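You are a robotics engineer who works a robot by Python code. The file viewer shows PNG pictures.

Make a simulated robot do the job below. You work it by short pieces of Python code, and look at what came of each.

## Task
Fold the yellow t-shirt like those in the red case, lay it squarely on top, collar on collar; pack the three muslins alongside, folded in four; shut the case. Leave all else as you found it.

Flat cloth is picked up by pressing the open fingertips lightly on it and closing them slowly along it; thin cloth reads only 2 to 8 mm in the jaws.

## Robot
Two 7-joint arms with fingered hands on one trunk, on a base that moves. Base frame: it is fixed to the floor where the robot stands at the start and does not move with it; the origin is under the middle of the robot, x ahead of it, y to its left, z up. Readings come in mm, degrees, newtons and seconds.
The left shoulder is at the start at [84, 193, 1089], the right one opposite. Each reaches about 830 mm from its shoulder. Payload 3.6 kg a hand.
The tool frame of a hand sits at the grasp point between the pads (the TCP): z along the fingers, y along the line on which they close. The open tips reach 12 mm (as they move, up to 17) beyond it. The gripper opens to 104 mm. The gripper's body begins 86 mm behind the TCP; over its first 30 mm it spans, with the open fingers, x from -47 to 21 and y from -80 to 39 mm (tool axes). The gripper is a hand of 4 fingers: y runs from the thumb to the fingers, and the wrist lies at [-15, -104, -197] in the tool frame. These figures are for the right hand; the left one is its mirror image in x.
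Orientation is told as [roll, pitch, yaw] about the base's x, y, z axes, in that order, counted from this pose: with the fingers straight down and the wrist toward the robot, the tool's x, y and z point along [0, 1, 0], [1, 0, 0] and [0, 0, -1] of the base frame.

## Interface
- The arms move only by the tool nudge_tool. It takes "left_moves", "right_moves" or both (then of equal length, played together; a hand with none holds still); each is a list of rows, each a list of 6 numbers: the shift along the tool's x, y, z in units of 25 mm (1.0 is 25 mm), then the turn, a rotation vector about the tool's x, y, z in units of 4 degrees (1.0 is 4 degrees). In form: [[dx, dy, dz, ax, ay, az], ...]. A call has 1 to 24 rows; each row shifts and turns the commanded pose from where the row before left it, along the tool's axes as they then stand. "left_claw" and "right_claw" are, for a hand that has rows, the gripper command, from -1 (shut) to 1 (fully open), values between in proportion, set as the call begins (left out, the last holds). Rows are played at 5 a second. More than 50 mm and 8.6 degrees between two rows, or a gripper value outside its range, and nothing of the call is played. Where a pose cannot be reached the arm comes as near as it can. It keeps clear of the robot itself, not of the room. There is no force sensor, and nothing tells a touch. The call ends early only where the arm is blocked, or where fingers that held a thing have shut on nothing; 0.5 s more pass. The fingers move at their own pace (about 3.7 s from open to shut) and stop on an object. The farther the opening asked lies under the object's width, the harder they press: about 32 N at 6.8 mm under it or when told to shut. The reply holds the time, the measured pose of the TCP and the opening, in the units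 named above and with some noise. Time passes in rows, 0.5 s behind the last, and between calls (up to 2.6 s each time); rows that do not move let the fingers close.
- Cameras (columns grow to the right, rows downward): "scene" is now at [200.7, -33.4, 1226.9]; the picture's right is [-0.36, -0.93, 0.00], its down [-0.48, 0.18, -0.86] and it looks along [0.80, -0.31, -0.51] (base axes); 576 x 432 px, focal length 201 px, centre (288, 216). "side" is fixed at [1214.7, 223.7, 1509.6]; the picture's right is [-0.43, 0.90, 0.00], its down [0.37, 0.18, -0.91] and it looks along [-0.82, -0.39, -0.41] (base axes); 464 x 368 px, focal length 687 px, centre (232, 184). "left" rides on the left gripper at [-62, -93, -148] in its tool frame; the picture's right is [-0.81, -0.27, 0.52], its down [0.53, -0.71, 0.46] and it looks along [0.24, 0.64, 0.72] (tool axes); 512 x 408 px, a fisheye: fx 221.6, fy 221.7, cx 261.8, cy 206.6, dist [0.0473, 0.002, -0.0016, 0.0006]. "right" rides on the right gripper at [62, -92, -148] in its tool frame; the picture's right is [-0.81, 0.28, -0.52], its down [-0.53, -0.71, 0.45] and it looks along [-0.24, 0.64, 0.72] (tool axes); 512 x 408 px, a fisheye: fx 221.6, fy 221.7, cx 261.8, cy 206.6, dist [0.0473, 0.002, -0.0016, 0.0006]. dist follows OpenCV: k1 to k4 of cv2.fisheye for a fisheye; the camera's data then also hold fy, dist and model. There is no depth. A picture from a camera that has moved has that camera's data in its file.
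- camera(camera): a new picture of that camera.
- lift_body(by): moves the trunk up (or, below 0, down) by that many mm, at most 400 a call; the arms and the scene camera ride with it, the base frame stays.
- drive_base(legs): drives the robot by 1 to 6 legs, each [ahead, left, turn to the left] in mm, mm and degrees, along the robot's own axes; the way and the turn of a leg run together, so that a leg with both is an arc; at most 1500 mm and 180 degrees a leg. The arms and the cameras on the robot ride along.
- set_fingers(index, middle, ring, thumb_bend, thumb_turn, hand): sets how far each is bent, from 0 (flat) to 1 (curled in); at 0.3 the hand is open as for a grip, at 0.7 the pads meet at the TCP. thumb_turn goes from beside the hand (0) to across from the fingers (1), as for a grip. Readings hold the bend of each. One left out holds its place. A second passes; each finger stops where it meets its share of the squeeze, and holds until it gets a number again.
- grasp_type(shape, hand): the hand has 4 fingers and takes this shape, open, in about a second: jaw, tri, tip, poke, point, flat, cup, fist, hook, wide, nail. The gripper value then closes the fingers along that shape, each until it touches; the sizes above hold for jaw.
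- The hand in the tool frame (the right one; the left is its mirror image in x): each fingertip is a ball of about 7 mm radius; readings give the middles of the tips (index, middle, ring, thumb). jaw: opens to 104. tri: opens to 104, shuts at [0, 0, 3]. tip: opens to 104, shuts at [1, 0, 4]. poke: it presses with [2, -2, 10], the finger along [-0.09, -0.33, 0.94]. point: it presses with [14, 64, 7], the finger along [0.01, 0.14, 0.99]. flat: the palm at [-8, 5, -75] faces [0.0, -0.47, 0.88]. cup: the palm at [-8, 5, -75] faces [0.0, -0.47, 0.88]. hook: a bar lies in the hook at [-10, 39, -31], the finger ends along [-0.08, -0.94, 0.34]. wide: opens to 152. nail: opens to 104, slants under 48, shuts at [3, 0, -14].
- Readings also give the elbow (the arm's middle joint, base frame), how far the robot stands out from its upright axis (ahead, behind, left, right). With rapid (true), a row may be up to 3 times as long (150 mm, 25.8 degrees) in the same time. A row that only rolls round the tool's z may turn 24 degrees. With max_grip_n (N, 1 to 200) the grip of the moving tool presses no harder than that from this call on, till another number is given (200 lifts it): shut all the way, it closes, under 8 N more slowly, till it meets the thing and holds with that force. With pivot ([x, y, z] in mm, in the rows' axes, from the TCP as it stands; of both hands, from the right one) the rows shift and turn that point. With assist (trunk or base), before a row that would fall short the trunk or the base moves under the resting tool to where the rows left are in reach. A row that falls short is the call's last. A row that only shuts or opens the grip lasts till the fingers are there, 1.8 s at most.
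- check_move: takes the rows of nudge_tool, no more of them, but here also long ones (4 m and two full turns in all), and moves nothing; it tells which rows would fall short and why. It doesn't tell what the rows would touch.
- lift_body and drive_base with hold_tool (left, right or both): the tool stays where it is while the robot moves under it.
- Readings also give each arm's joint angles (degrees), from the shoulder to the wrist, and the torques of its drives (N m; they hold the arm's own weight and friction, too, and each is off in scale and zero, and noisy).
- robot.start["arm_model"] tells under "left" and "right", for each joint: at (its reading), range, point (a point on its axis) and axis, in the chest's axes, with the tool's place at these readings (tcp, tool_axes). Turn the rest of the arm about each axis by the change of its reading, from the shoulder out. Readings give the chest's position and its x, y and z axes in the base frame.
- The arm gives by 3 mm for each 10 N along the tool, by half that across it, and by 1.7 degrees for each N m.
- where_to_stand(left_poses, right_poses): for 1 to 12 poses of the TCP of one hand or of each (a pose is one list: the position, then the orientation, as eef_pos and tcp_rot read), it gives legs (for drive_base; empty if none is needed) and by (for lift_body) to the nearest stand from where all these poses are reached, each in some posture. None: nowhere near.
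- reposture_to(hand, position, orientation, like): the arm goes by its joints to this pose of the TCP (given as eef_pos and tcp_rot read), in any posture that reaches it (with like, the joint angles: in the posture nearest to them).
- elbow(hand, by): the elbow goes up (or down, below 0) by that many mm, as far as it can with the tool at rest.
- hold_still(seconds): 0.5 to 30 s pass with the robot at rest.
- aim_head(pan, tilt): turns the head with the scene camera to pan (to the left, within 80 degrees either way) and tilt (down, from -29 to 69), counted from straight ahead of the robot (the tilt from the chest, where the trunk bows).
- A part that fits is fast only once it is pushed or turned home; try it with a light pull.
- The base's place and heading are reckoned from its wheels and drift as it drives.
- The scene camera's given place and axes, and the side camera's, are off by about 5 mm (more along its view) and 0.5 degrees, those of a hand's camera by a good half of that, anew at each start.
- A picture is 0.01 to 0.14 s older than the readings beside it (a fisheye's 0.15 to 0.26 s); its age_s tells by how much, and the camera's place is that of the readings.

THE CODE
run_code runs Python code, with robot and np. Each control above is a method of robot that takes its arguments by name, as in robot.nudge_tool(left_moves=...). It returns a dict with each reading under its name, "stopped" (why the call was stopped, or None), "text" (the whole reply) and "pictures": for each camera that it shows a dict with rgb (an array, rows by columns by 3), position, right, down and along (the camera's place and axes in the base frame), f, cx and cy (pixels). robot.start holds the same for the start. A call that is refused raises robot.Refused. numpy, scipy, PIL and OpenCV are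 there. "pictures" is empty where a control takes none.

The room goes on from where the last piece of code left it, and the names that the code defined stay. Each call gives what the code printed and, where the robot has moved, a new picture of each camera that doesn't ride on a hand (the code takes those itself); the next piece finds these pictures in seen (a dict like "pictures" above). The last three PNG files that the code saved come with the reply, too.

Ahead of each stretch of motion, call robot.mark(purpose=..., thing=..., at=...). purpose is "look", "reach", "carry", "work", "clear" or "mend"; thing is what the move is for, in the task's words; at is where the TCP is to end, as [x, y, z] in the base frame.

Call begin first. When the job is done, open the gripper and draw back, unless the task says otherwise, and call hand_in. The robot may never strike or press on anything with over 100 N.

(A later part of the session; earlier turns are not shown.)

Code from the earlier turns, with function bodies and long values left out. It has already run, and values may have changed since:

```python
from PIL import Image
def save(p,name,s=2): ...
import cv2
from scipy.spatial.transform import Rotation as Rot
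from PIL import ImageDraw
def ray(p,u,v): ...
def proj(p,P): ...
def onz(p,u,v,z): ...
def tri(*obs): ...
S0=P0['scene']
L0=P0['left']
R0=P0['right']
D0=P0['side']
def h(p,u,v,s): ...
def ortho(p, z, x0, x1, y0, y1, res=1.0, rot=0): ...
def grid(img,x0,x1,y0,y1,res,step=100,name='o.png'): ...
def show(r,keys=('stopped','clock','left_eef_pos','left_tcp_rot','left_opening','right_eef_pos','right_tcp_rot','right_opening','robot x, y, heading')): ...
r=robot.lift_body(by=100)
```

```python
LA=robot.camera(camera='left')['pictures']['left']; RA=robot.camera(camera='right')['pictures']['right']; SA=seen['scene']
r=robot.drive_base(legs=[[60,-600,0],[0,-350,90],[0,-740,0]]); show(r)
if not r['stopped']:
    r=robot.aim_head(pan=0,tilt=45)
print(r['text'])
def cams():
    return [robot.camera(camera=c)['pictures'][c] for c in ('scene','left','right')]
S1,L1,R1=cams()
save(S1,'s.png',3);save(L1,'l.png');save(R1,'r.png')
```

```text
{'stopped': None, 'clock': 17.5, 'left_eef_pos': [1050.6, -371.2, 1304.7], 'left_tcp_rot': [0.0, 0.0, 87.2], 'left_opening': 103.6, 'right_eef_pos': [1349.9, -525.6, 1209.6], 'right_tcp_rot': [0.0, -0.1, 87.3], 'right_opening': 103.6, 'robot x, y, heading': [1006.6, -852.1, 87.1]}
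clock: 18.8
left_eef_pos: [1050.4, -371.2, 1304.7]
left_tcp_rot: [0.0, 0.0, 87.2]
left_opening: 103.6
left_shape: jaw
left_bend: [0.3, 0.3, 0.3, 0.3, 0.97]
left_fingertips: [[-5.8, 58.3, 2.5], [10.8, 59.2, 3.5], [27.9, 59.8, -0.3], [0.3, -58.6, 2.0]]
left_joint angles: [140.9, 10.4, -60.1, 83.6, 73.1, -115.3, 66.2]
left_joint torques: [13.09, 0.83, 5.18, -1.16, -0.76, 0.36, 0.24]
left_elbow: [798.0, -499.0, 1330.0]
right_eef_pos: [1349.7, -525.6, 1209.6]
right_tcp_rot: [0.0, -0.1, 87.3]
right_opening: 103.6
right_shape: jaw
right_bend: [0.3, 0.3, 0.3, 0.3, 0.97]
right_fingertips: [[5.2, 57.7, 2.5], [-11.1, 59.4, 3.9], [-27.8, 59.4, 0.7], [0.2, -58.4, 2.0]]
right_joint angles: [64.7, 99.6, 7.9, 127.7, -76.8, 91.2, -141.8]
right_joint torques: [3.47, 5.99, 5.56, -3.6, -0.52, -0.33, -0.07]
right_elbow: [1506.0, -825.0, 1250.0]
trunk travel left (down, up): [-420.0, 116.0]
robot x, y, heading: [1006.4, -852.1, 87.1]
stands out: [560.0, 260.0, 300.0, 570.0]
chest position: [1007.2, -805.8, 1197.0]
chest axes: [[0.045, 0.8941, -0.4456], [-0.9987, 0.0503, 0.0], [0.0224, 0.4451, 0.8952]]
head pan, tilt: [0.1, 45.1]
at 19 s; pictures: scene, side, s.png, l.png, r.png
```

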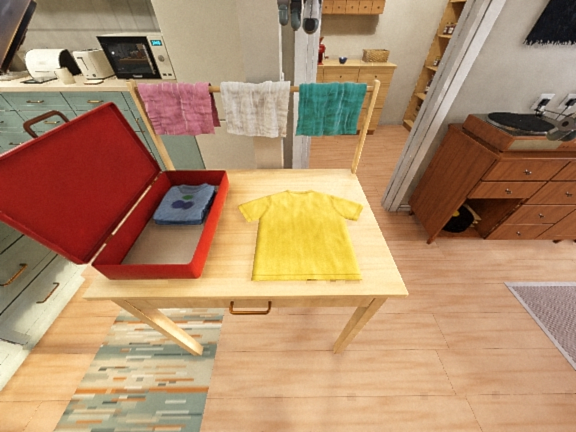

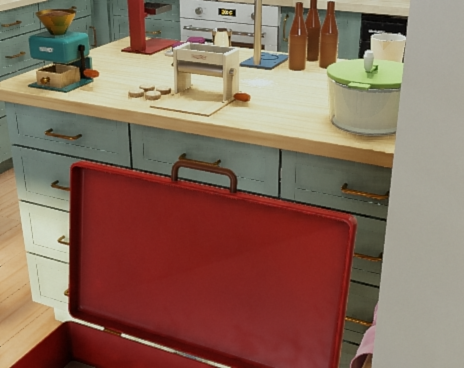

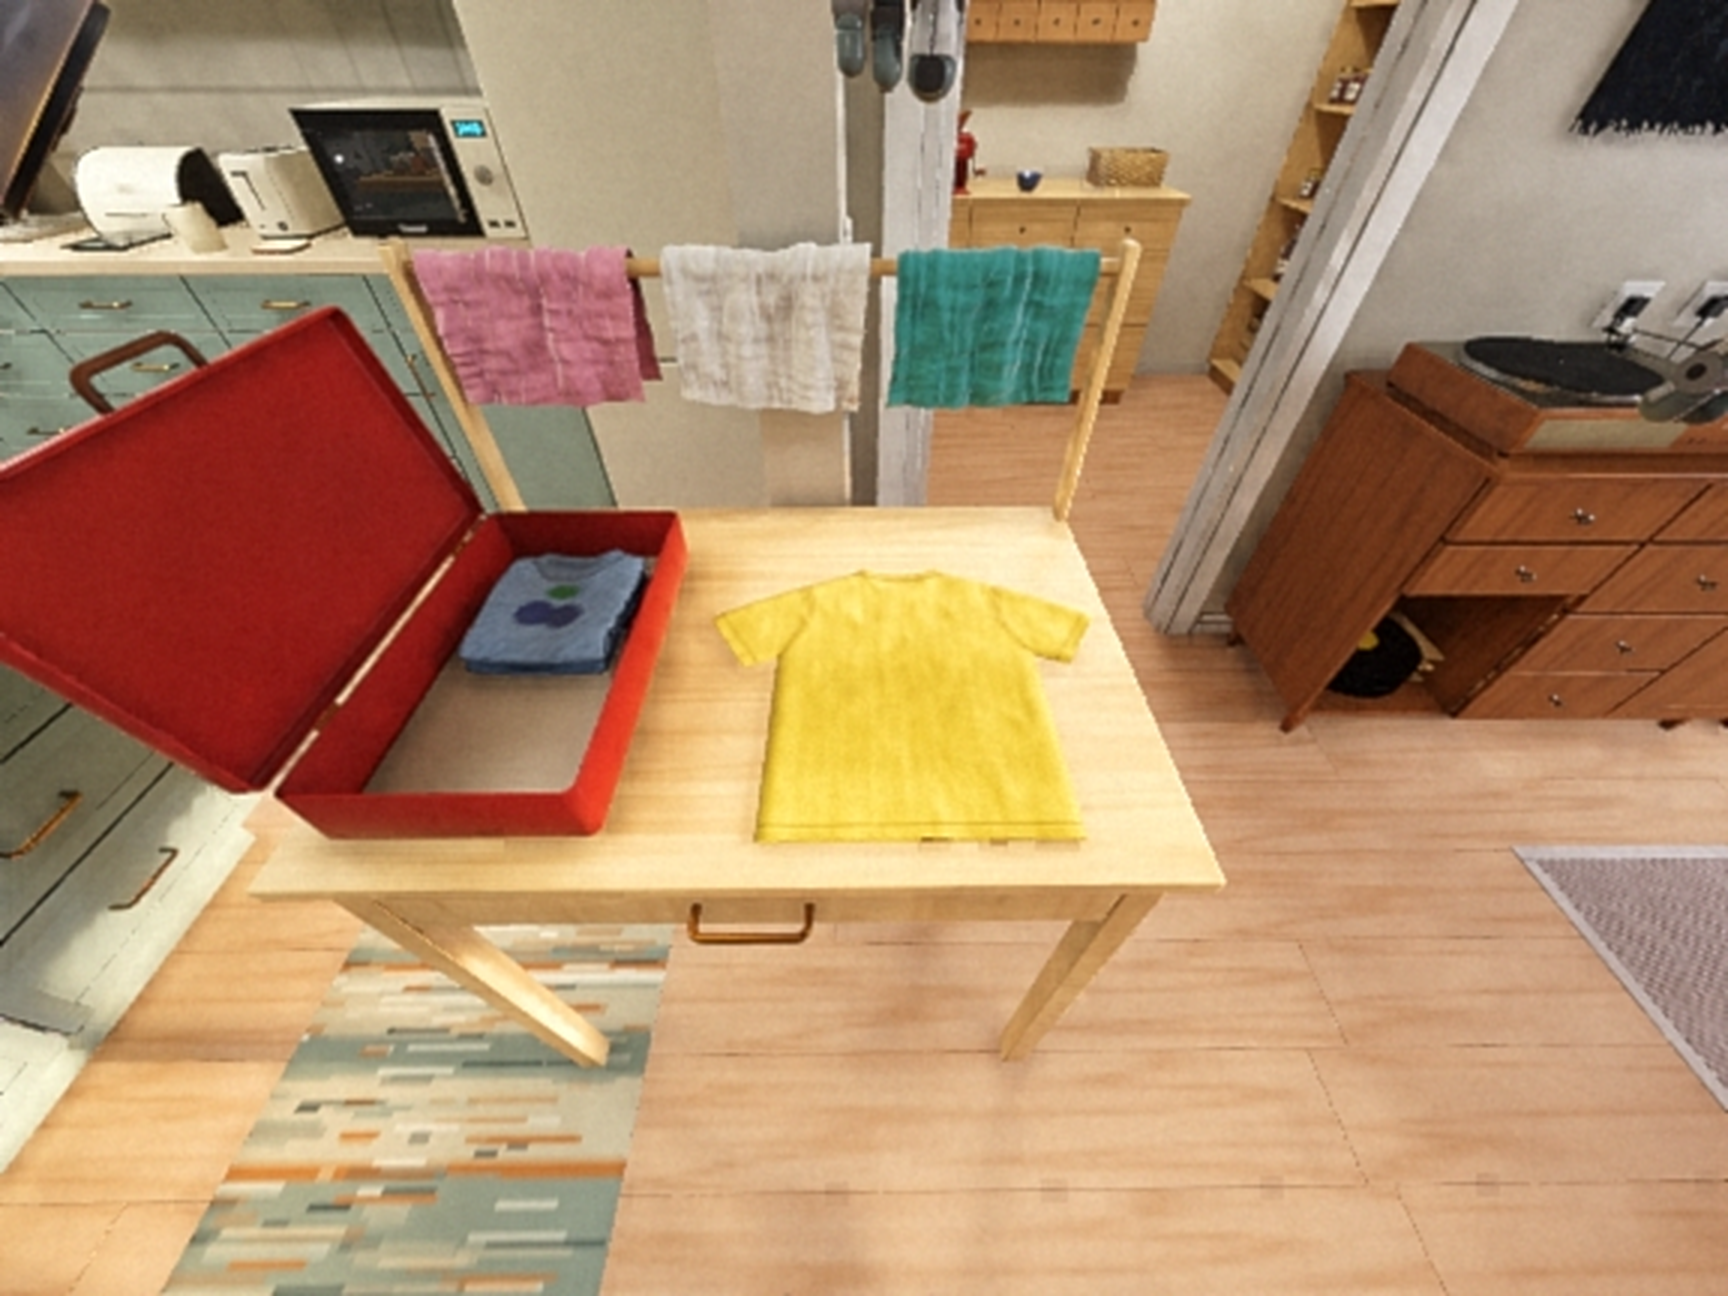

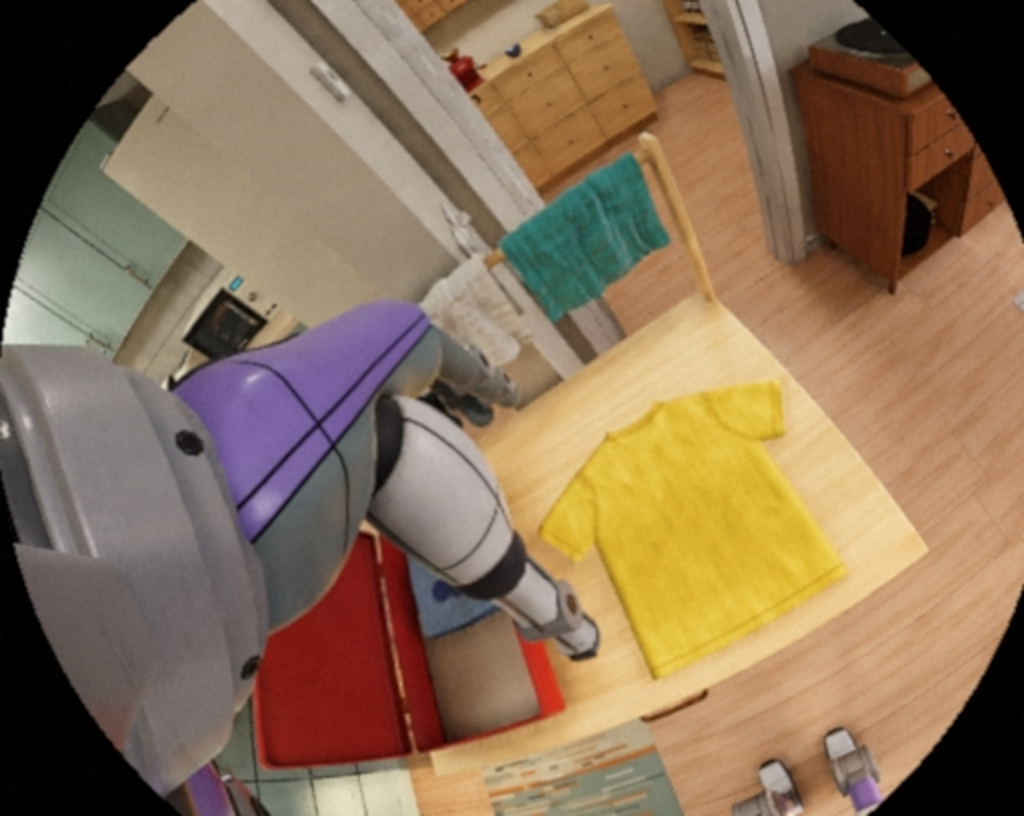

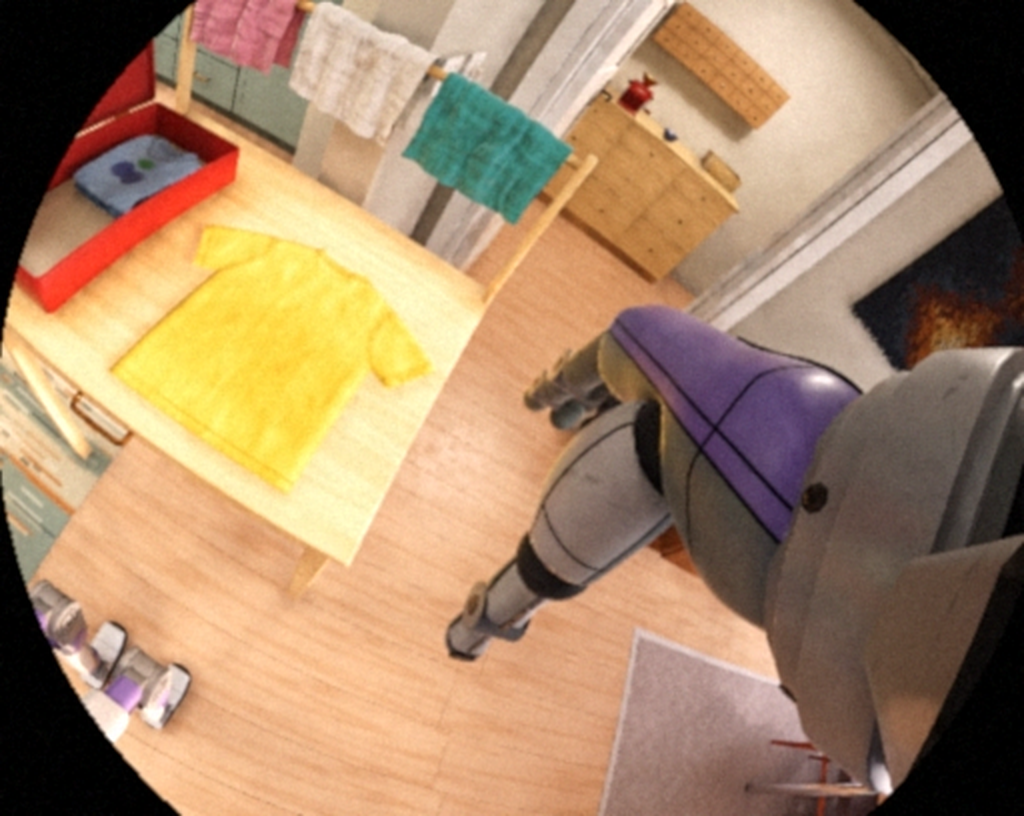

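```python
pts={
'table FR':(h(S1,1224,882,3),h(L1,927,549,2),h(R1,349,563,2)),
'table BR':(h(S1,1064,508,3),h(R1,485,290,2)),
'hem L':(h(S1,755,841,3),h(L1,655,678,2),h(R1,112,372,2)),
'hem R':(h(S1,1085,839,3),h(L1,846,571,2),h(R1,287,491,2)),
'sleeve R top':(h(S1,1090,615,3),h(L1,779,381,2),h(R1,432,369,2)),
'sleeve R bot':(h(S1,1073,661,3),h(L1,783,434,2),h(R1,388,387,2)),
'sleeve L top':(h(S1,715,616,3),h(L1,540,534,2),h(R1,205,226,2)),
'sleeve L bot':(h(S1,745,665,3),h(L1,579,560,2),h(R1,195,262,2)),
'post R top':(h(S1,1130,240,3),h(L1,646,135,2),h(R1,592,157,2)),
'teal BR':(h(S1,1066,402,3),h(L1,669,241,2),h(R1,512,224,2)),
'teal BL':(h(S1,888,405,3),h(L1,554,322,2),h(R1,403,154,2)),
'rail between w,t':(h(S1,882,267,3),h(L1,494,258,2),h(R1,437,73,2)),
'case FR top':(h(S1,572,792,3),h(R1,42,283,2)),
'case FR bot':(h(S1,598,833,3),h(L1,563,709,2),h(R1,48,312,2)),
'case BR top':(h(S1,680,513,3),h(R1,238,148,2)),
'stack FR':(h(S1,606,662,3),h(R1,120,207,2)),
'stack FL':(h(S1,461,655,3),h(R1,73,179,2),h(L1,423,632,2)),
'stack BR':(h(S1,644,560,3),h(R1,198,156,2)),
}
for k,v in pts.items(): print(k,tri(*v))
grid(ortho(S1,803,-0+400,1400,-500,250,1),400,1400,-500,250,1)
def crop(p,box,name,s=6):
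    im=Image.fromarray(p['rgb']).crop(box); im.resize((im.width*s,im.height*s),Image.LANCZOS).save(name)
crop(S1,(120,70,400,240),'c.png',5)
```

```text
table FR (array([1335.4, -477.4,  796.7]), [2.2, 0.4, 1.8])
table BR (array([1330.2,   43.9,  845.8]), [0.0, 0.0])
hem L (array([ 929.6, -423.3,  797.9]), [2.8, 0.2, 2.9])
hem R (array([1226. , -433.6,  800.2]), [1.7, 0.5, 1.8])
sleeve R top (array([1320.4, -145.2,  808. ]), [1.3, 1.4, 2.0])
sleeve R bot (array([1273.1, -220.9,  807.9]), [1.0, 0.8, 1.8])
sleeve L top (array([ 860.1, -138.7,  817.4]), [1.8, 1.0, 3.0])
sleeve L bot (array([ 900.9, -209.1,  807.7]), [1.1, 0.5, 1.8])
post R top (array([1343.8,   87.6, 1155.3]), [0.4, 2.0, 1.8])
teal BR (array([1306. ,   70.8,  984.4]), [0.5, 1.8, 2.0])
teal BL (array([1079.7,   82.1,  979.5]), [0.5, 1.2, 1.7])
rail between w,t (array([1069.2,   95.1, 1130.7]), [0.5, 2.0, 2.3])
case FR top (array([ 787.9, -408.7,  866.8]), [3.2, 3.1])
case FR bot (array([ 787.7, -413.4,  810.8]), [2.2, 1.3, 3.0])
case BR top (array([816.6, -24.8, 893.3]), [1.0, 1.0])
stack FR (array([ 773.8, -251.2,  870. ]), [0.3, 0.3])
stack FL (array([ 586.8, -203.5,  828.7]), [2.9, 4.8, 2.7])
stack BR (array([777.5, -84.8, 876.3]), [1.2, 1.2])
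at 19 s; pictures: o.png, c.png
```

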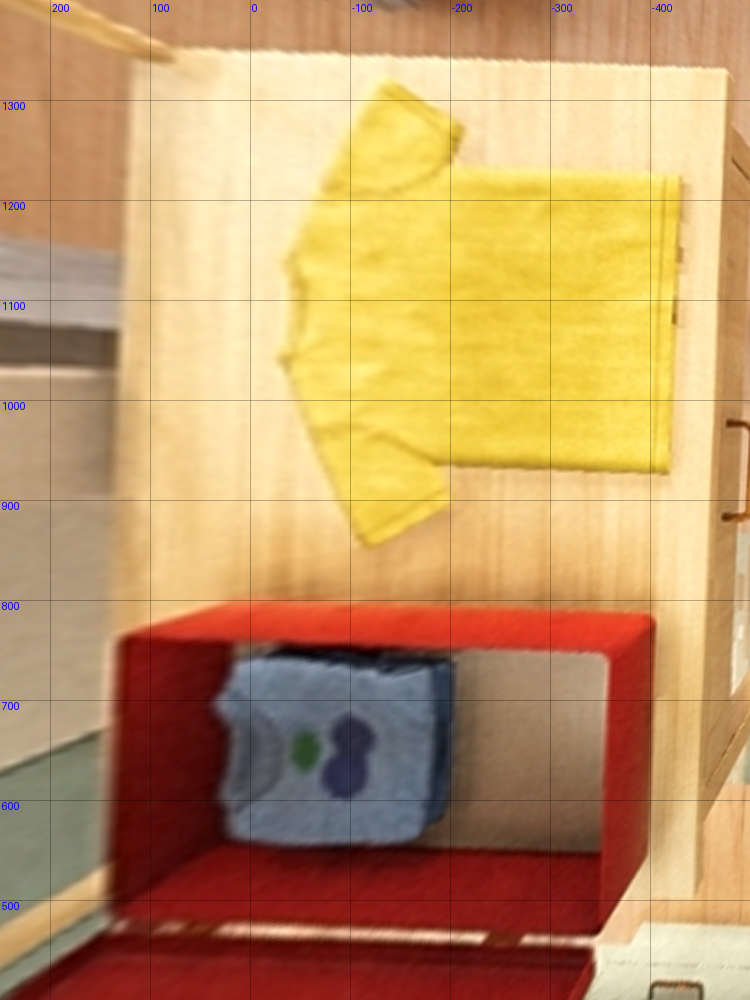

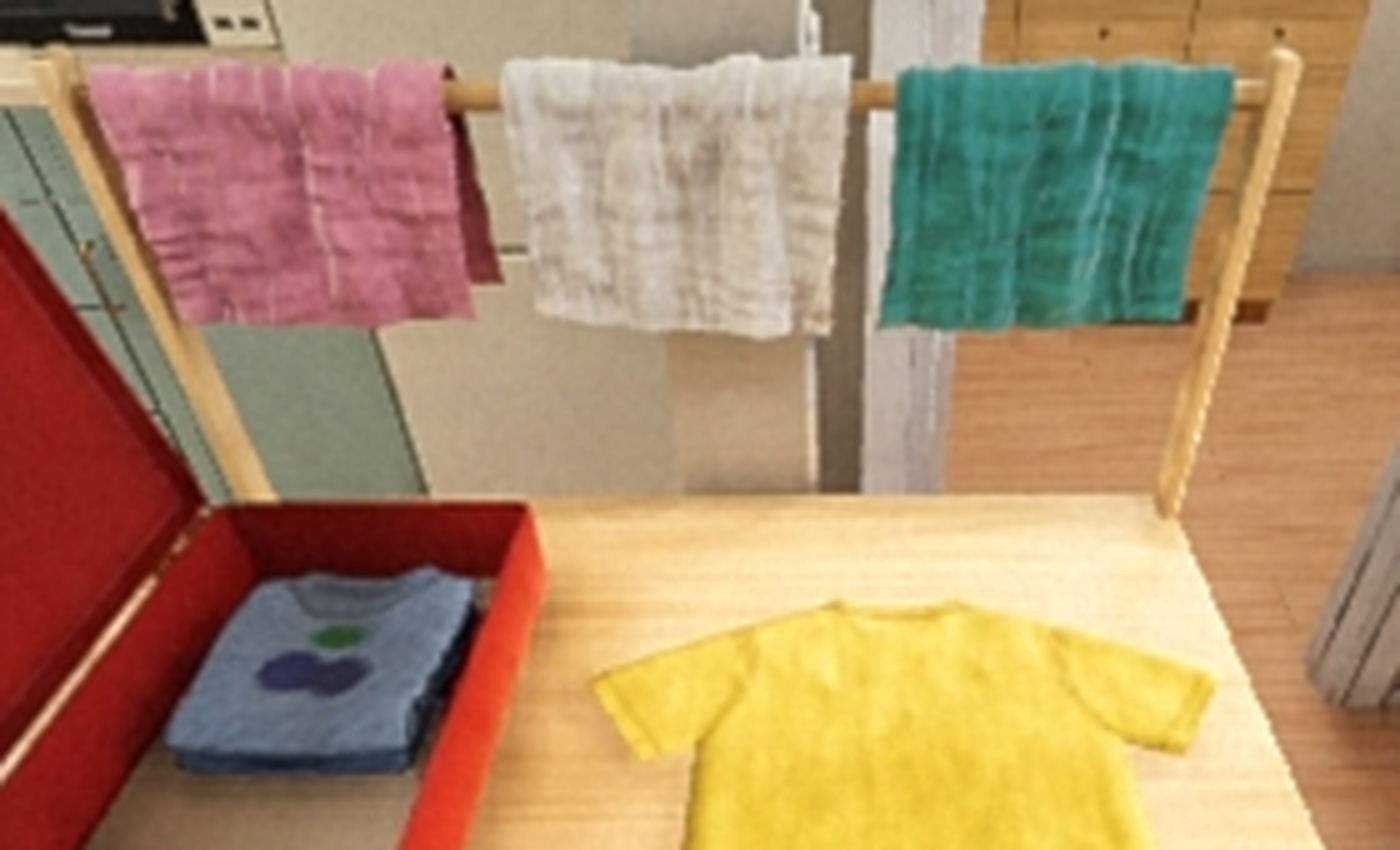

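```python
from scipy.optimize import least_squares
AM=robot.start['arm_model']
B0=np.array([[0,1,0],[1,0,0],[0,0,-1.]]).T
def Rtool(rpy): return Rot.from_euler('xyz',rpy,degrees=True).as_matrix()@B0
def rpy_of(R): return Rot.from_matrix(R@B0.T).as_euler('xyz',degrees=True)
def fk(hand,q):
    m=AM[hand]; R=np.eye(3); t=np.zeros(3); pts=[]
    for i in range(7):
        a=np.array(m['axis'][i]);a=a/np.linalg.norm(a);p=np.array(m['point'][i])
        pts.append(R@p+t)
        th=np.radians(q[i]-m['at'][i]);K=np.array([[0,-a[2],a[1]],[a[2],0,-a[0]],[-a[1],a[0],0]])
        Ri=np.eye(3)+np.sin(th)*K+(1-np.cos(th))*K@K
        t=t+R@(p-Ri@p); R=R@Ri
    return R@np.array(m['tcp'])+t,R@np.array(m['tool_axes']).T,pts
def chest(r): return np.array(r['chest position']),np.array(r['chest axes']).T
cp,cR=chest(r)
for hd in('left','right'):
    p,R,pts=fk(hd,r[hd+'_joint angles']); print(cR@p+cp,rpy_of(cR@R),r[hd+'_eef_pos'],cR@pts[3]+cp,r[hd+'_elbow'])
def mk_chest(x,y,hd,ahead=46,z=1197,pitch=26.5):
    Rz=Rot.from_euler('z',hd,degrees=True).as_matrix()
    return np.array([x,y,0])+Rz@np.array([ahead,0,z]),Rz@Rot.from_euler('y',pitch,degrees=True).as_matrix()
def ik(hand,P,Rw,ch,q0,w=0.03):
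    cp,cR=ch; Pt=cR.T@(np.array(P)-cp); Rt=cR.T@Rw
    rg=np.array(AM[hand]['range']); mid=rg.mean(1); hw=(rg[:,1]-rg[:,0])/2
    def f(q):
        p,R,_=fk(hand,q)
        return np.r_[p-Pt,np.degrees(Rot.from_matrix(R@Rt.T).as_rotvec())*3,3*((q-mid)/hw)**3,w*(q-q0)]
    s=least_squares(f,np.clip(q0,rg[:,0]+1,rg[:,1]-1),bounds=(rg[:,0],rg[:,1]),max_nfev=60)
    e=f(s.x); return s.x,np.linalg.norm(e[:3]),np.linalg.norm(e[3:6])/3,cR@fk(hand,s.x)[2][3]+cp
qL=np.array(r['left_joint angles']);qR=np.array(r['right_joint angles'])
np.set_printoptions(suppress=True,precision=1,linewidth=170)
for yb in(-650,-700):
  ch=mk_chest(1080,yb,88)
  print('base y',yb)
  for name,hd,P,yaw in [('L sleeveR','left',[1295,-165,812],0),('L sleeveR end','left',[1040,-160,812],0),('R hemR','right',[1210,-410,812],178),('R hemR end','right',[1115,-410,812],178),
     ('R sleeveR','right',[1295,-165,812],178),('R sleeveR end','right',[1040,-160,812],178),('L hemR','left',[1210,-410,812],0),('L hemR end','left',[1115,-410,812],0),
     ('L collar','left',[1020,-70,812],88),('R collar','right',[1150,-70,812],88)]:
    q,e,a,el=ik(hd,P,Rtool([0,0,yaw]),ch,qL if hd=='left' else qR); print(name,q,round(e,1),round(a,1),el)
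```

```text
[1049.99704366 -370.9857064  1304.40061081] [1.17868336e-02 3.78751492e-02 8.72418312e+01] [1050.4, -371.2, 1304.7] [ 798.31362812 -499.45905528 1330.1448629 ] [798.0, -499.0, 1330.0]
[1349.60706868 -525.8293561  1209.48922885] [-7.93689675e-02 -3.92121556e-02  8.73118238e+01] [1349.7, -525.6, 1209.6] [1506.42687835 -825.03245585 1249.98853091] [1506.0, -825.0, 1250.0]
base y -650
L sleeveR [ 86.6  -4.4 -75.6  57.7  76.9 -55.4 -35.8] 0.1 0.0 [ 951.1 -309.9 1040.5]
L sleeveR end [ 76.7  35.  -63.4  88.1  85.3 -63.6 -48.9] 0.0 0.0 [ 740.  -357.8 1024.8]
R hemR [ 123.3   58.8 -147.   139.7 -138.1   20.6 -172. ] 2.9 1.4 [1539.5 -425.3 1184.4]
R hemR end [  90.1   49.4 -107.9  138.2 -135.3   42.8 -172. ] 0.1 0.0 [1500.3 -403.8 1080.4]
R sleeveR [ 128.4   47.9 -147.   106.  -131.4    1.7 -172. ] 24.0 21.8 [1503.  -379.3 1209.8]
R sleeveR end [ 127.3    4.2 -147.    81.6 -164.   -19.5 -102.7] 0.9 1.6 [1292.4 -281.9 1222.5]
L hemR [ 83.7  18.8 -99.3 123.6  39.8 -56.8  22.8] 0.0 0.0 [ 825.3 -323.7 1018.9]
L hemR end [ 80.9  38.9 -98.1 135.1  41.  -52.9  13.4] 0.1 0.0 [ 723.9 -363.6 1032.9]
L collar [ 88.4  31.6 -83.6  92.6  30.8 -67.   70.8] 0.0 0.0 [ 759.8 -325.5 1058.4]
R collar [  82.8   25.5  -75.2   89.2 -153.4   71.3 -113.9] 0.0 0.0 [1392.2 -348.3 1031.2]
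base y -700
L sleeveR [ 90.1 -14.5 -68.4  31.9  82.8 -57.3 -54.8] 0.2 0.1 [1003.2 -364.  1066.2]
L sleeveR end [ 79.4  27.5 -59.4  72.6  86.5 -68.1 -57.9] 0.0 0.0 [ 776.5 -386.3 1025.9]
R hemR [ 127.1   52.4 -147.   133.  -131.6   16.1 -172. ] 5.8 3.3 [1519.3 -447.4 1201.5]
R hemR end [ 107.    43.8 -120.5  130.  -126.2   30.7 -172. ] 0.1 0.1 [1480.9 -413.3 1133.4]
R sleeveR [ 117.8   34.2 -147.    62.2 -164.   -50.3 -127.3] 13.0 13.8 [1446.4 -381.3 1169.6]
R sleeveR end [ 122.8    2.4 -147.    67.  -164.   -28.6 -102.7] 2.0 4.1 [1283.1 -329.7 1198. ]
L hemR [ 85.   20.3 -95.  116.6  49.1 -53.2  12.3] 0.0 0.0 [ 817.8 -370.1 1027.6]
L hemR end [ 82.8  39.1 -93.4 127.4  52.5 -49.9   2.9] 0.0 0.0 [ 723.3 -407.7 1042. ]
L collar [ 90.1  26.2 -81.8  78.4  34.8 -61.3  63. ] 0.0 0.0 [ 787.4 -361.5 1061.7]
R collar [  87.3   20.   -76.3   74.3 -148.9   64.3 -119.2] 0.0 0.0 [1364.2 -378.2 1046.2]
at 19 s; pictures: none, as the robot has not moved
```

```python
qn=np.array([88,30,-80,90,35,-65,60.])
for xb,yb in((1080,-650),(1080,-690)):
  ch=mk_chest(xb,yb,88)
  print('base',xb,yb)
  for name,hd,P,rpy in [('L sleeveR','left',[1280,-172,812],[0,0,-2]),('L sleeveR end','left',[1060,-165,815],[0,0,-2]),('L sleeveR end tilt','left',[1060,-165,815],[0,-25,-2]),('R hemR','right',[1205,-410,812],[0,0,178]),('R hemR end','right',[1115,-410,815],[0,0,178]),('R hemR end tilt','right',[1115,-410,815],[0,30,178]),
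     ('R sleeveR','right',[1280,-172,812],[0,0,178]),('R sleeveR-25','right',[1280,-172,812],[0,0,153]),('R sleeveR end','right',[1060,-165,815],[0,0,178]),('R sleeveR end tilt','right',[1060,-165,815],[0,30,178]),('L hemR','left',[1205,-410,812],[0,0,-2]),('L hemR end','left',[1115,-410,812],[0,0,-2]),
     ('L collar','left',[1020,-60,822],[0,0,88]),('R collar','right',[1150,-60,822],[0,0,88]),('L hem','left',[1020,-410,812],[0,0,88])]:
    q,e,a,el=ik(hd,P,Rtool(rpy),ch,qn); print(name,q,round(e,1),round(a,1),el, Rtool(rpy)[:,2].round(2))
```

```text
base 1080 -650
L sleeveR [ 84.8  -1.4 -73.5  62.5  75.4 -57.8 -36.8] 0.1 0.0 [ 934.7 -311.8 1031.5] [ 0.  0. -1.]
L sleeveR end [ 77.8  32.7 -64.8  88.1  84.8 -63.9 -48.1] 0.0 0.0 [ 751.4 -350.6 1024.7] [ 0.  0. -1.]
L sleeveR end tilt [ 57.9  28.2 -36.6  80.3  97.8 -68.6 -74.5] 0.0 0.0 [ 763.5 -407.5  958.5] [ 0.4 -0.  -0.9]
R hemR [ 73.4  70.7 -89.3 138.8  64.9 -40.8 -25.1] 0.1 0.0 [1562.7 -507.2 1099. ] [ 0.  0. -1.]
R hemR end [ 79.1  51.  -95.4 138.5  48.2 -48.7   0.4] 0.1 0.0 [1504.9 -428.7 1052.9] [ 0.  0. -1.]
R hemR end tilt [  93.8   24.4 -104.1  131.6   56.5  -80.6   20.9] 0.0 0.0 [1387.2 -326.4 1067.5] [ 0.5 -0.  -0.9]
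R sleeveR [ 70.8  47.1 -53.5  85.5  94.7 -70.8 -67.4] 0.0 0.0 [1493.4 -427.7 1036. ] [ 0.  0. -1.]
R sleeveR-25 [ 71.5  55.8 -62.   97.7  86.  -50.8 -36.2] 0.0 0.0 [1523.3 -452.6 1058.6] [ 0.  0. -1.]
R sleeveR end [ 80.7  22.8 -69.1  83.8  80.3 -61.7 -41.1] 0.0 0.0 [1379.  -348.3 1022.2] [ 0.  0. -1.]
R sleeveR end tilt [ 94.4   7.4 -85.3  72.7  71.5 -78.8 -25. ] 0.0 0.0 [1296.1 -302.3 1072.7] [ 0.5 -0.  -0.9]
L hemR [ 82.2  20.1 -97.6 123.8  41.8 -57.   18.1] 0.0 0.0 [ 818.6 -328.7 1014.1] [ 0.  0. -1.]
L hemR end [ 80.5  38.9 -97.1 134.5  43.4 -52.7   9.7] 0.0 0.0 [ 723.9 -364.5 1031.6] [ 0.  0. -1.]
L collar [ 86.   30.5 -77.8  91.1  30.5 -68.7  66. ] 0.0 0.0 [ 764.7 -327.6 1049.7] [ 0.  0. -1.]
R collar [ 86.9  25.4 -78.6  87.6  29.8 -70.   67.2] 0.0 0.0 [1391.6 -338.2 1047.7] [ 0.  0. -1.]
L hem [  22.4   29.9  -67.7  144.   -30.5 -102.7   61.8] 14.6 3.4 [ 757.2 -584.2  904.2] [ 0.  0. -1.]
base 1080 -690
L sleeveR [ 86.8  -7.7 -68.2  46.   78.7 -59.6 -49.2] 0.1 0.1 [ 967.6 -351.2 1046.1] [ 0.  0. -1.]
L sleeveR end [ 79.5  26.9 -61.1  76.   85.9 -67.7 -55.4] 0.0 0.0 [ 779.7 -375.6 1024.8] [ 0.  0. -1.]
L sleeveR end tilt [ 64.2  23.1 -35.8  67.3  97.8 -72.5 -79.7] 0.0 0.0 [ 790.2 -417.5  970.1] [ 0.4 -0.  -0.9]
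R hemR [ 74.2  67.  -84.3 132.3  73.6 -43.5 -31.2] 0.0 0.0 [1554.4 -530.7 1090.2] [ 0.  0. -1.]
R hemR end [ 81.   49.6 -91.8 132.   57.8 -47.8  -7.3] 0.0 0.0 [1499.6 -458.5 1056.8] [ 0.  0. -1.]
R hemR end tilt [  94.4   25.7 -100.7  125.4   60.5  -79.    12.9] 0.0 0.0 [1393.4 -366.7 1072.8] [ 0.5 -0.  -0.9]
R sleeveR [ 75.   40.1 -52.3  73.2  93.6 -74.8 -72.2] 0.0 0.0 [1465.1 -437.8 1033.5] [ 0.  0. -1.]
R sleeveR-25 [ 72.6  48.6 -57.5  87.3  86.4 -56.  -41.5] 0.0 0.0 [1498.5 -467.9 1043.5] [ 0.  0. -1.]
R sleeveR end [ 82.   17.  -64.9  71.2  82.  -64.8 -49.5] 0.0 0.0 [1349.9 -376.  1025. ] [ 0.  0. -1.]
R sleeveR end tilt [ 94.6   2.  -81.6  58.3  71.5 -79.  -34.8] 0.1 0.0 [1267.  -340.6 1075.3] [ 0.5 -0.  -0.9]
L hemR [ 84.1  21.1 -94.8 118.2  49.4 -53.7  10.4] 0.0 0.0 [ 813.5 -363.3 1024.4] [ 0.  0. -1.]
L hemR end [ 82.6  39.  -94.  128.4  52.5 -50.1   1.7] 0.0 0.0 [ 723.6 -398.2 1041. ] [ 0.  0. -1.]
L collar [ 88.1  26.1 -76.9  79.6  33.5 -64.   60.3] 0.0 0.0 [ 787.  -355.  1054.9] [ 0.  0. -1.]
R collar [ 89.   20.7 -77.6  75.5  32.6 -65.   61.6] 0.0 0.0 [1367.6 -365.2 1054.1] [ 0.  0. -1.]
L hem [  46.1   37.7  -78.4  144.   -10.5 -104.7   78. ] 4.8 0.9 [ 725.1 -519.6  940.9] [ 0.  0. -1.]
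at 19 s; pictures: none, as the robot has not moved
```

```python
robot.mark(purpose='reach',thing='yellow t-shirt',at=[1120,-220,1300])
r=robot.drive_base(legs=[[157,-66,1.0]]); show(r)
r=robot.aim_head(pan=0,tilt=52); show(r)
S2,L2,R2=cams()
print(S2['position'],S2['along'].round(3).tolist())
save(S2,'s.png',3);save(L2,'l.png');save(R2,'r.png')
```

```text
{'stopped': None, 'clock': 20.8, 'left_eef_pos': [1114.3, -216.3, 1304.8], 'left_tcp_rot': [-0.1, 0.0, 88.3], 'left_opening': 103.6, 'right_eef_pos': [1416.5, -364.8, 1209.8], 'right_tcp_rot': [0.0, -0.1, 88.4], 'right_opening': 103.6, 'robot x, y, heading': [1075.6, -698.8, 88.1]}
{'stopped': None, 'clock': 21.9, 'left_eef_pos': [1114.7, -215.6, 1304.6], 'left_tcp_rot': [0.0, 0.0, 88.3], 'left_opening': 103.6, 'right_eef_pos': [1416.9, -364.1, 1209.6], 'right_tcp_rot': [0.0, -0.1, 88.4], 'right_opening': 103.6, 'robot x, y, heading': [1075.7, -698.6, 88.1]}
[1083.4 -533.2 1297.2] [0.018, 0.616, -0.788]
at 22 s; pictures: scene, side, s.png, l.png, r.png
```

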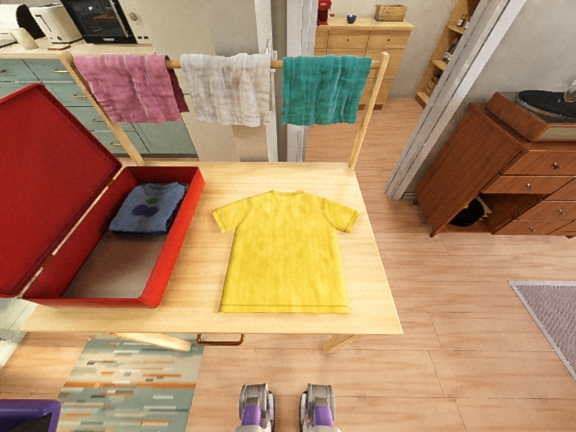

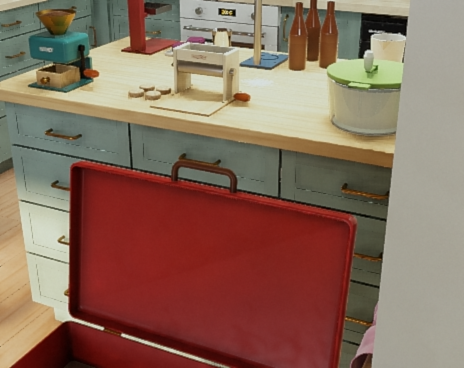

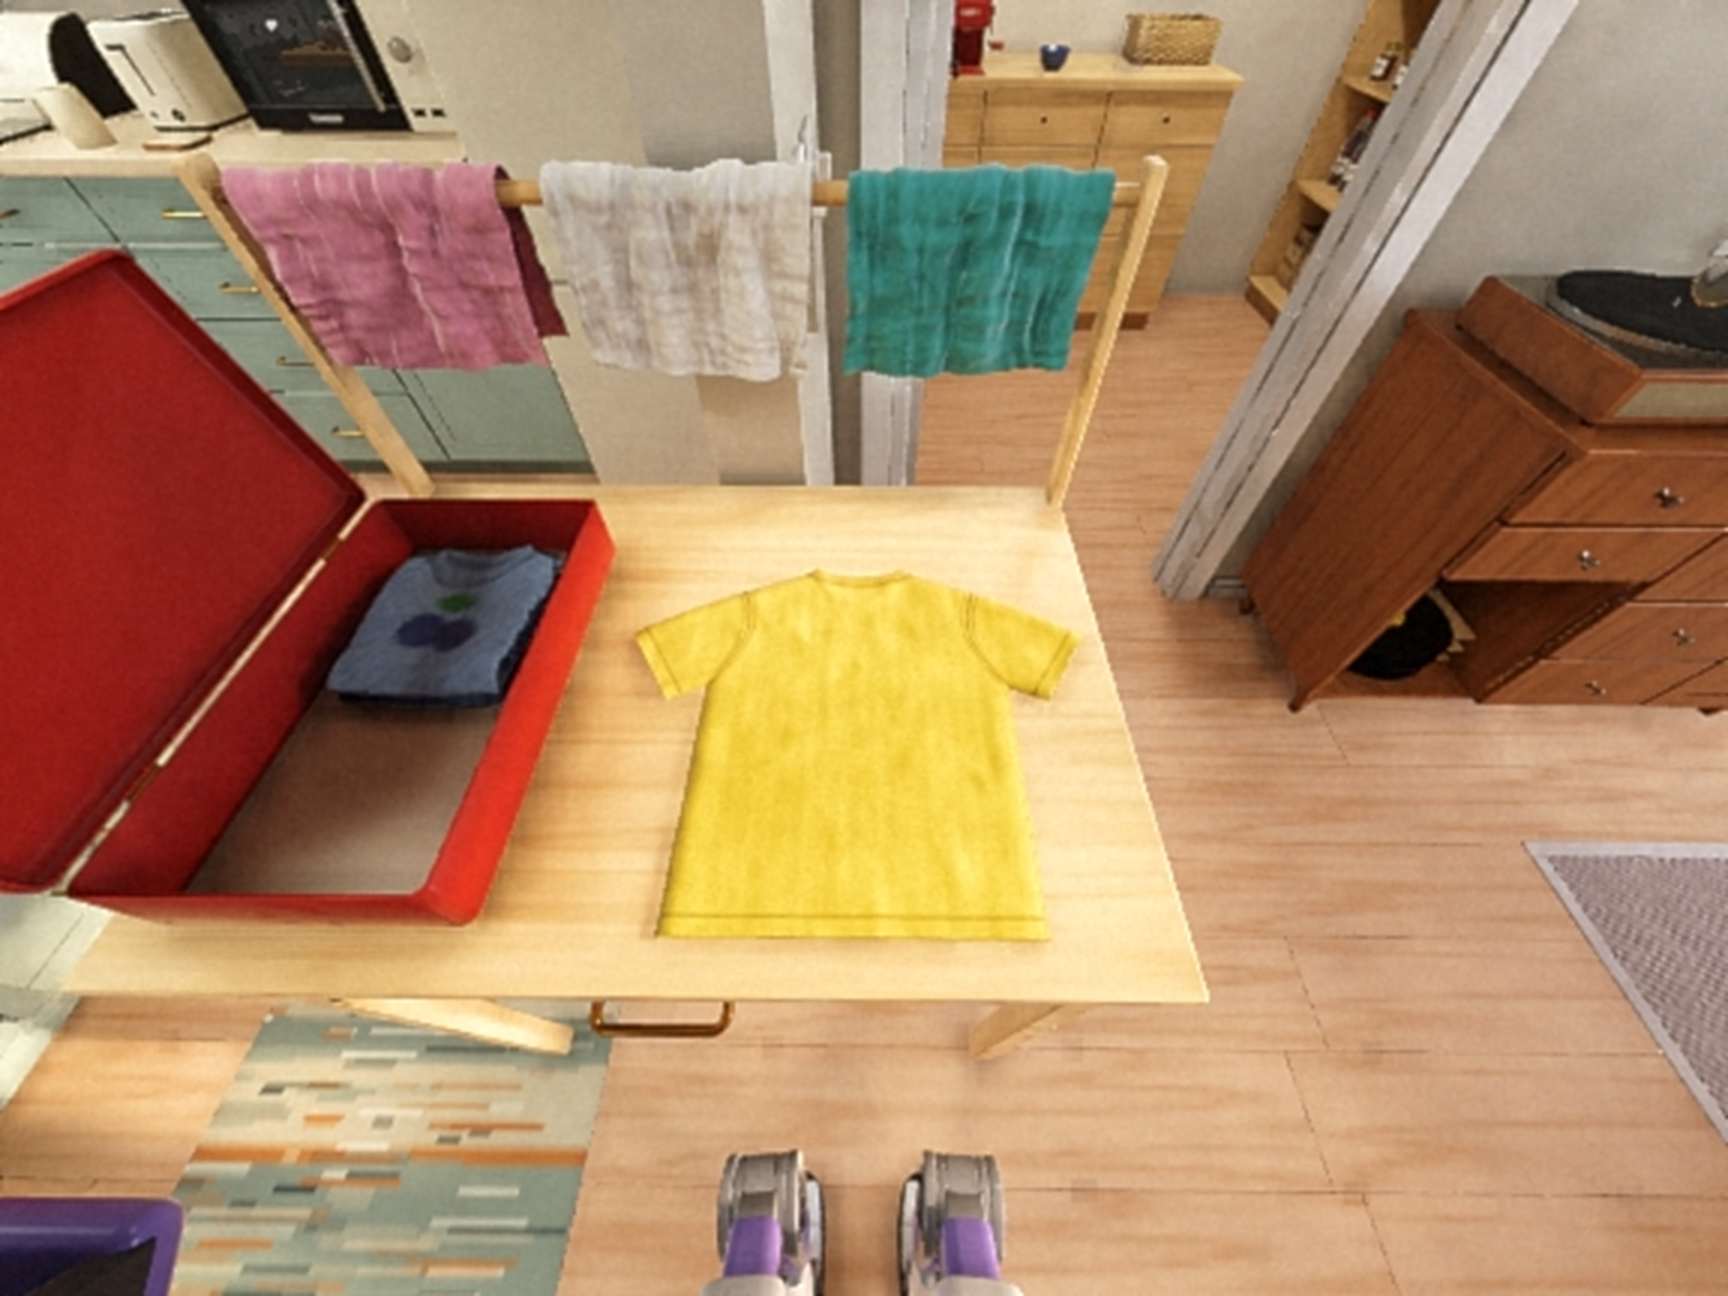

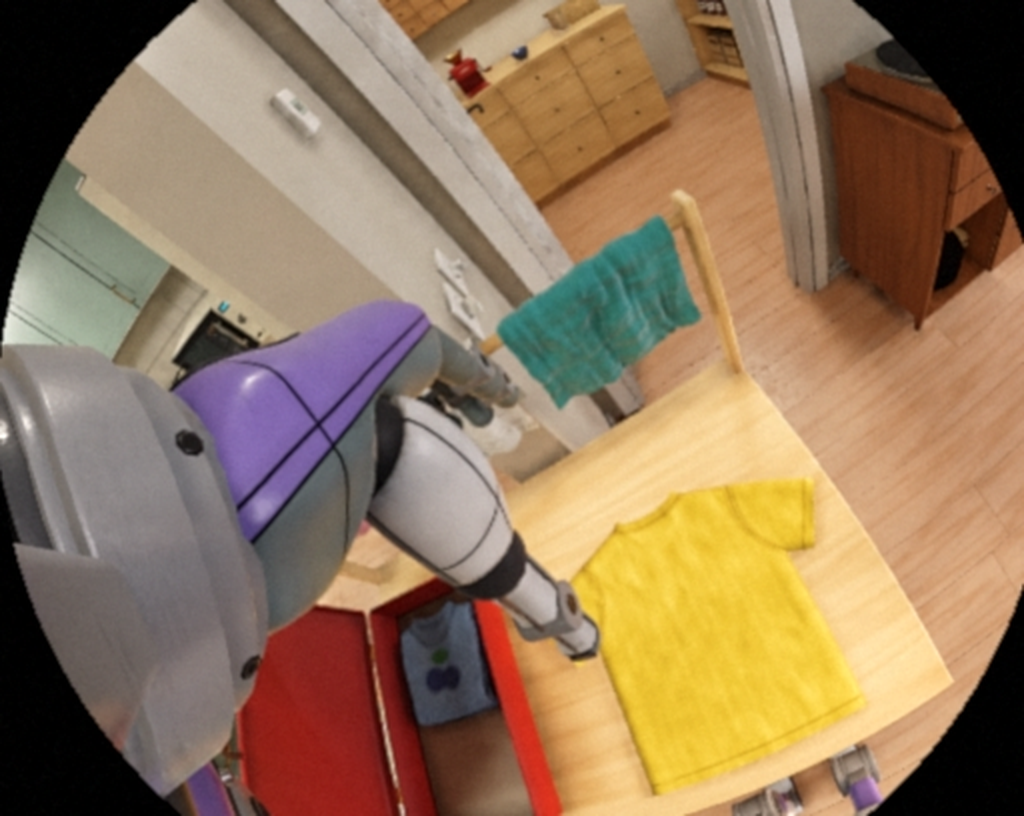

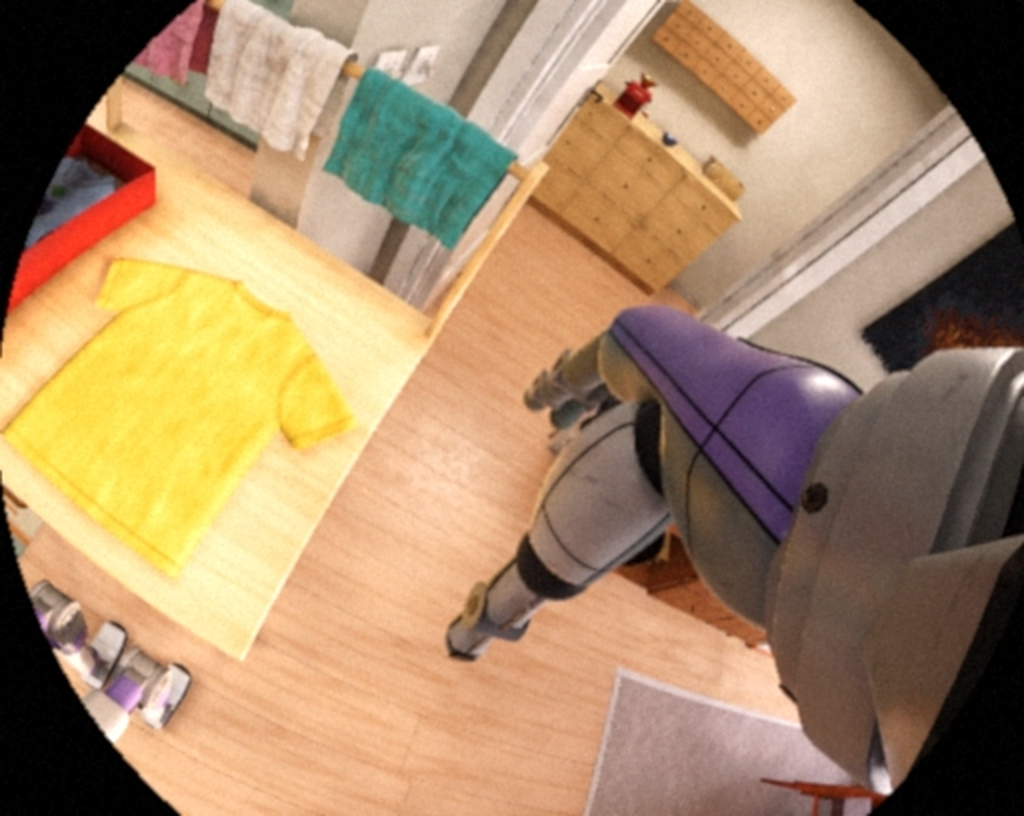

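```python
def cam(c,n=4):
    ps=[robot.camera(camera=c)['pictures'][c] for i in range(n)]
    p=dict(ps[-1]); p['rgb']=np.mean([q['rgb'] for q in ps],0).round().astype(np.uint8)
    for k in('position','right','down','along'): p[k]=np.mean([q[k] for q in ps],0)
    return p
def cams(n=4): return [cam(c,n) for c in('scene','left','right')]
def top(p,z,x0=780,x1=1380,y0=-500,y1=50,res=0.6,step=50,name=None,pts=()):
    # image: right=+x, up=+y
    xs=np.arange(x0,x1,res);ys=np.arange(y1,y0,-res)
    X,Y=np.meshgrid(xs,ys)
    uv=proj(p,np.stack([X,Y,np.full_like(X,z,dtype=float)],-1)).astype(np.float32)
    img=cv2.remap(p['rgb'],uv[...,0],uv[...,1],cv2.INTER_CUBIC)
    if name is None: return img
    im=Image.fromarray(img); d=ImageDraw.Draw(im,'RGBA')
    for x in np.arange(np.ceil(x0/step)*step,x1,step):
        c=(x-x0)/res; d.line([(c,0),(c,im.height)],fill=(0,0,0,60)); d.text((c+2,2),str(int(x)),fill=(0,0,255,255))
    for y in np.arange(np.ceil(y0/step)*step,y1,step):
        rr=(y1-y)/res; d.line([(0,rr),(im.width,rr)],fill=(0,0,0,60)); d.text((2,rr),str(int(y)),fill=(0,0,255,255))
    for q in pts:
        c=(q[0]-x0)/res;rr=(y1-q[1])/res; d.ellipse([c-4,rr-4,c+4,rr+4],outline=(255,0,0,255))
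    im.save(name); return img
S2,L2,R2=cams()
top(S2,802,name='a.png');top(L2,802,name='b.png');top(R2,802,name='c.png')
```

```text
at 22 s; pictures: a.png, b.png, c.png
```

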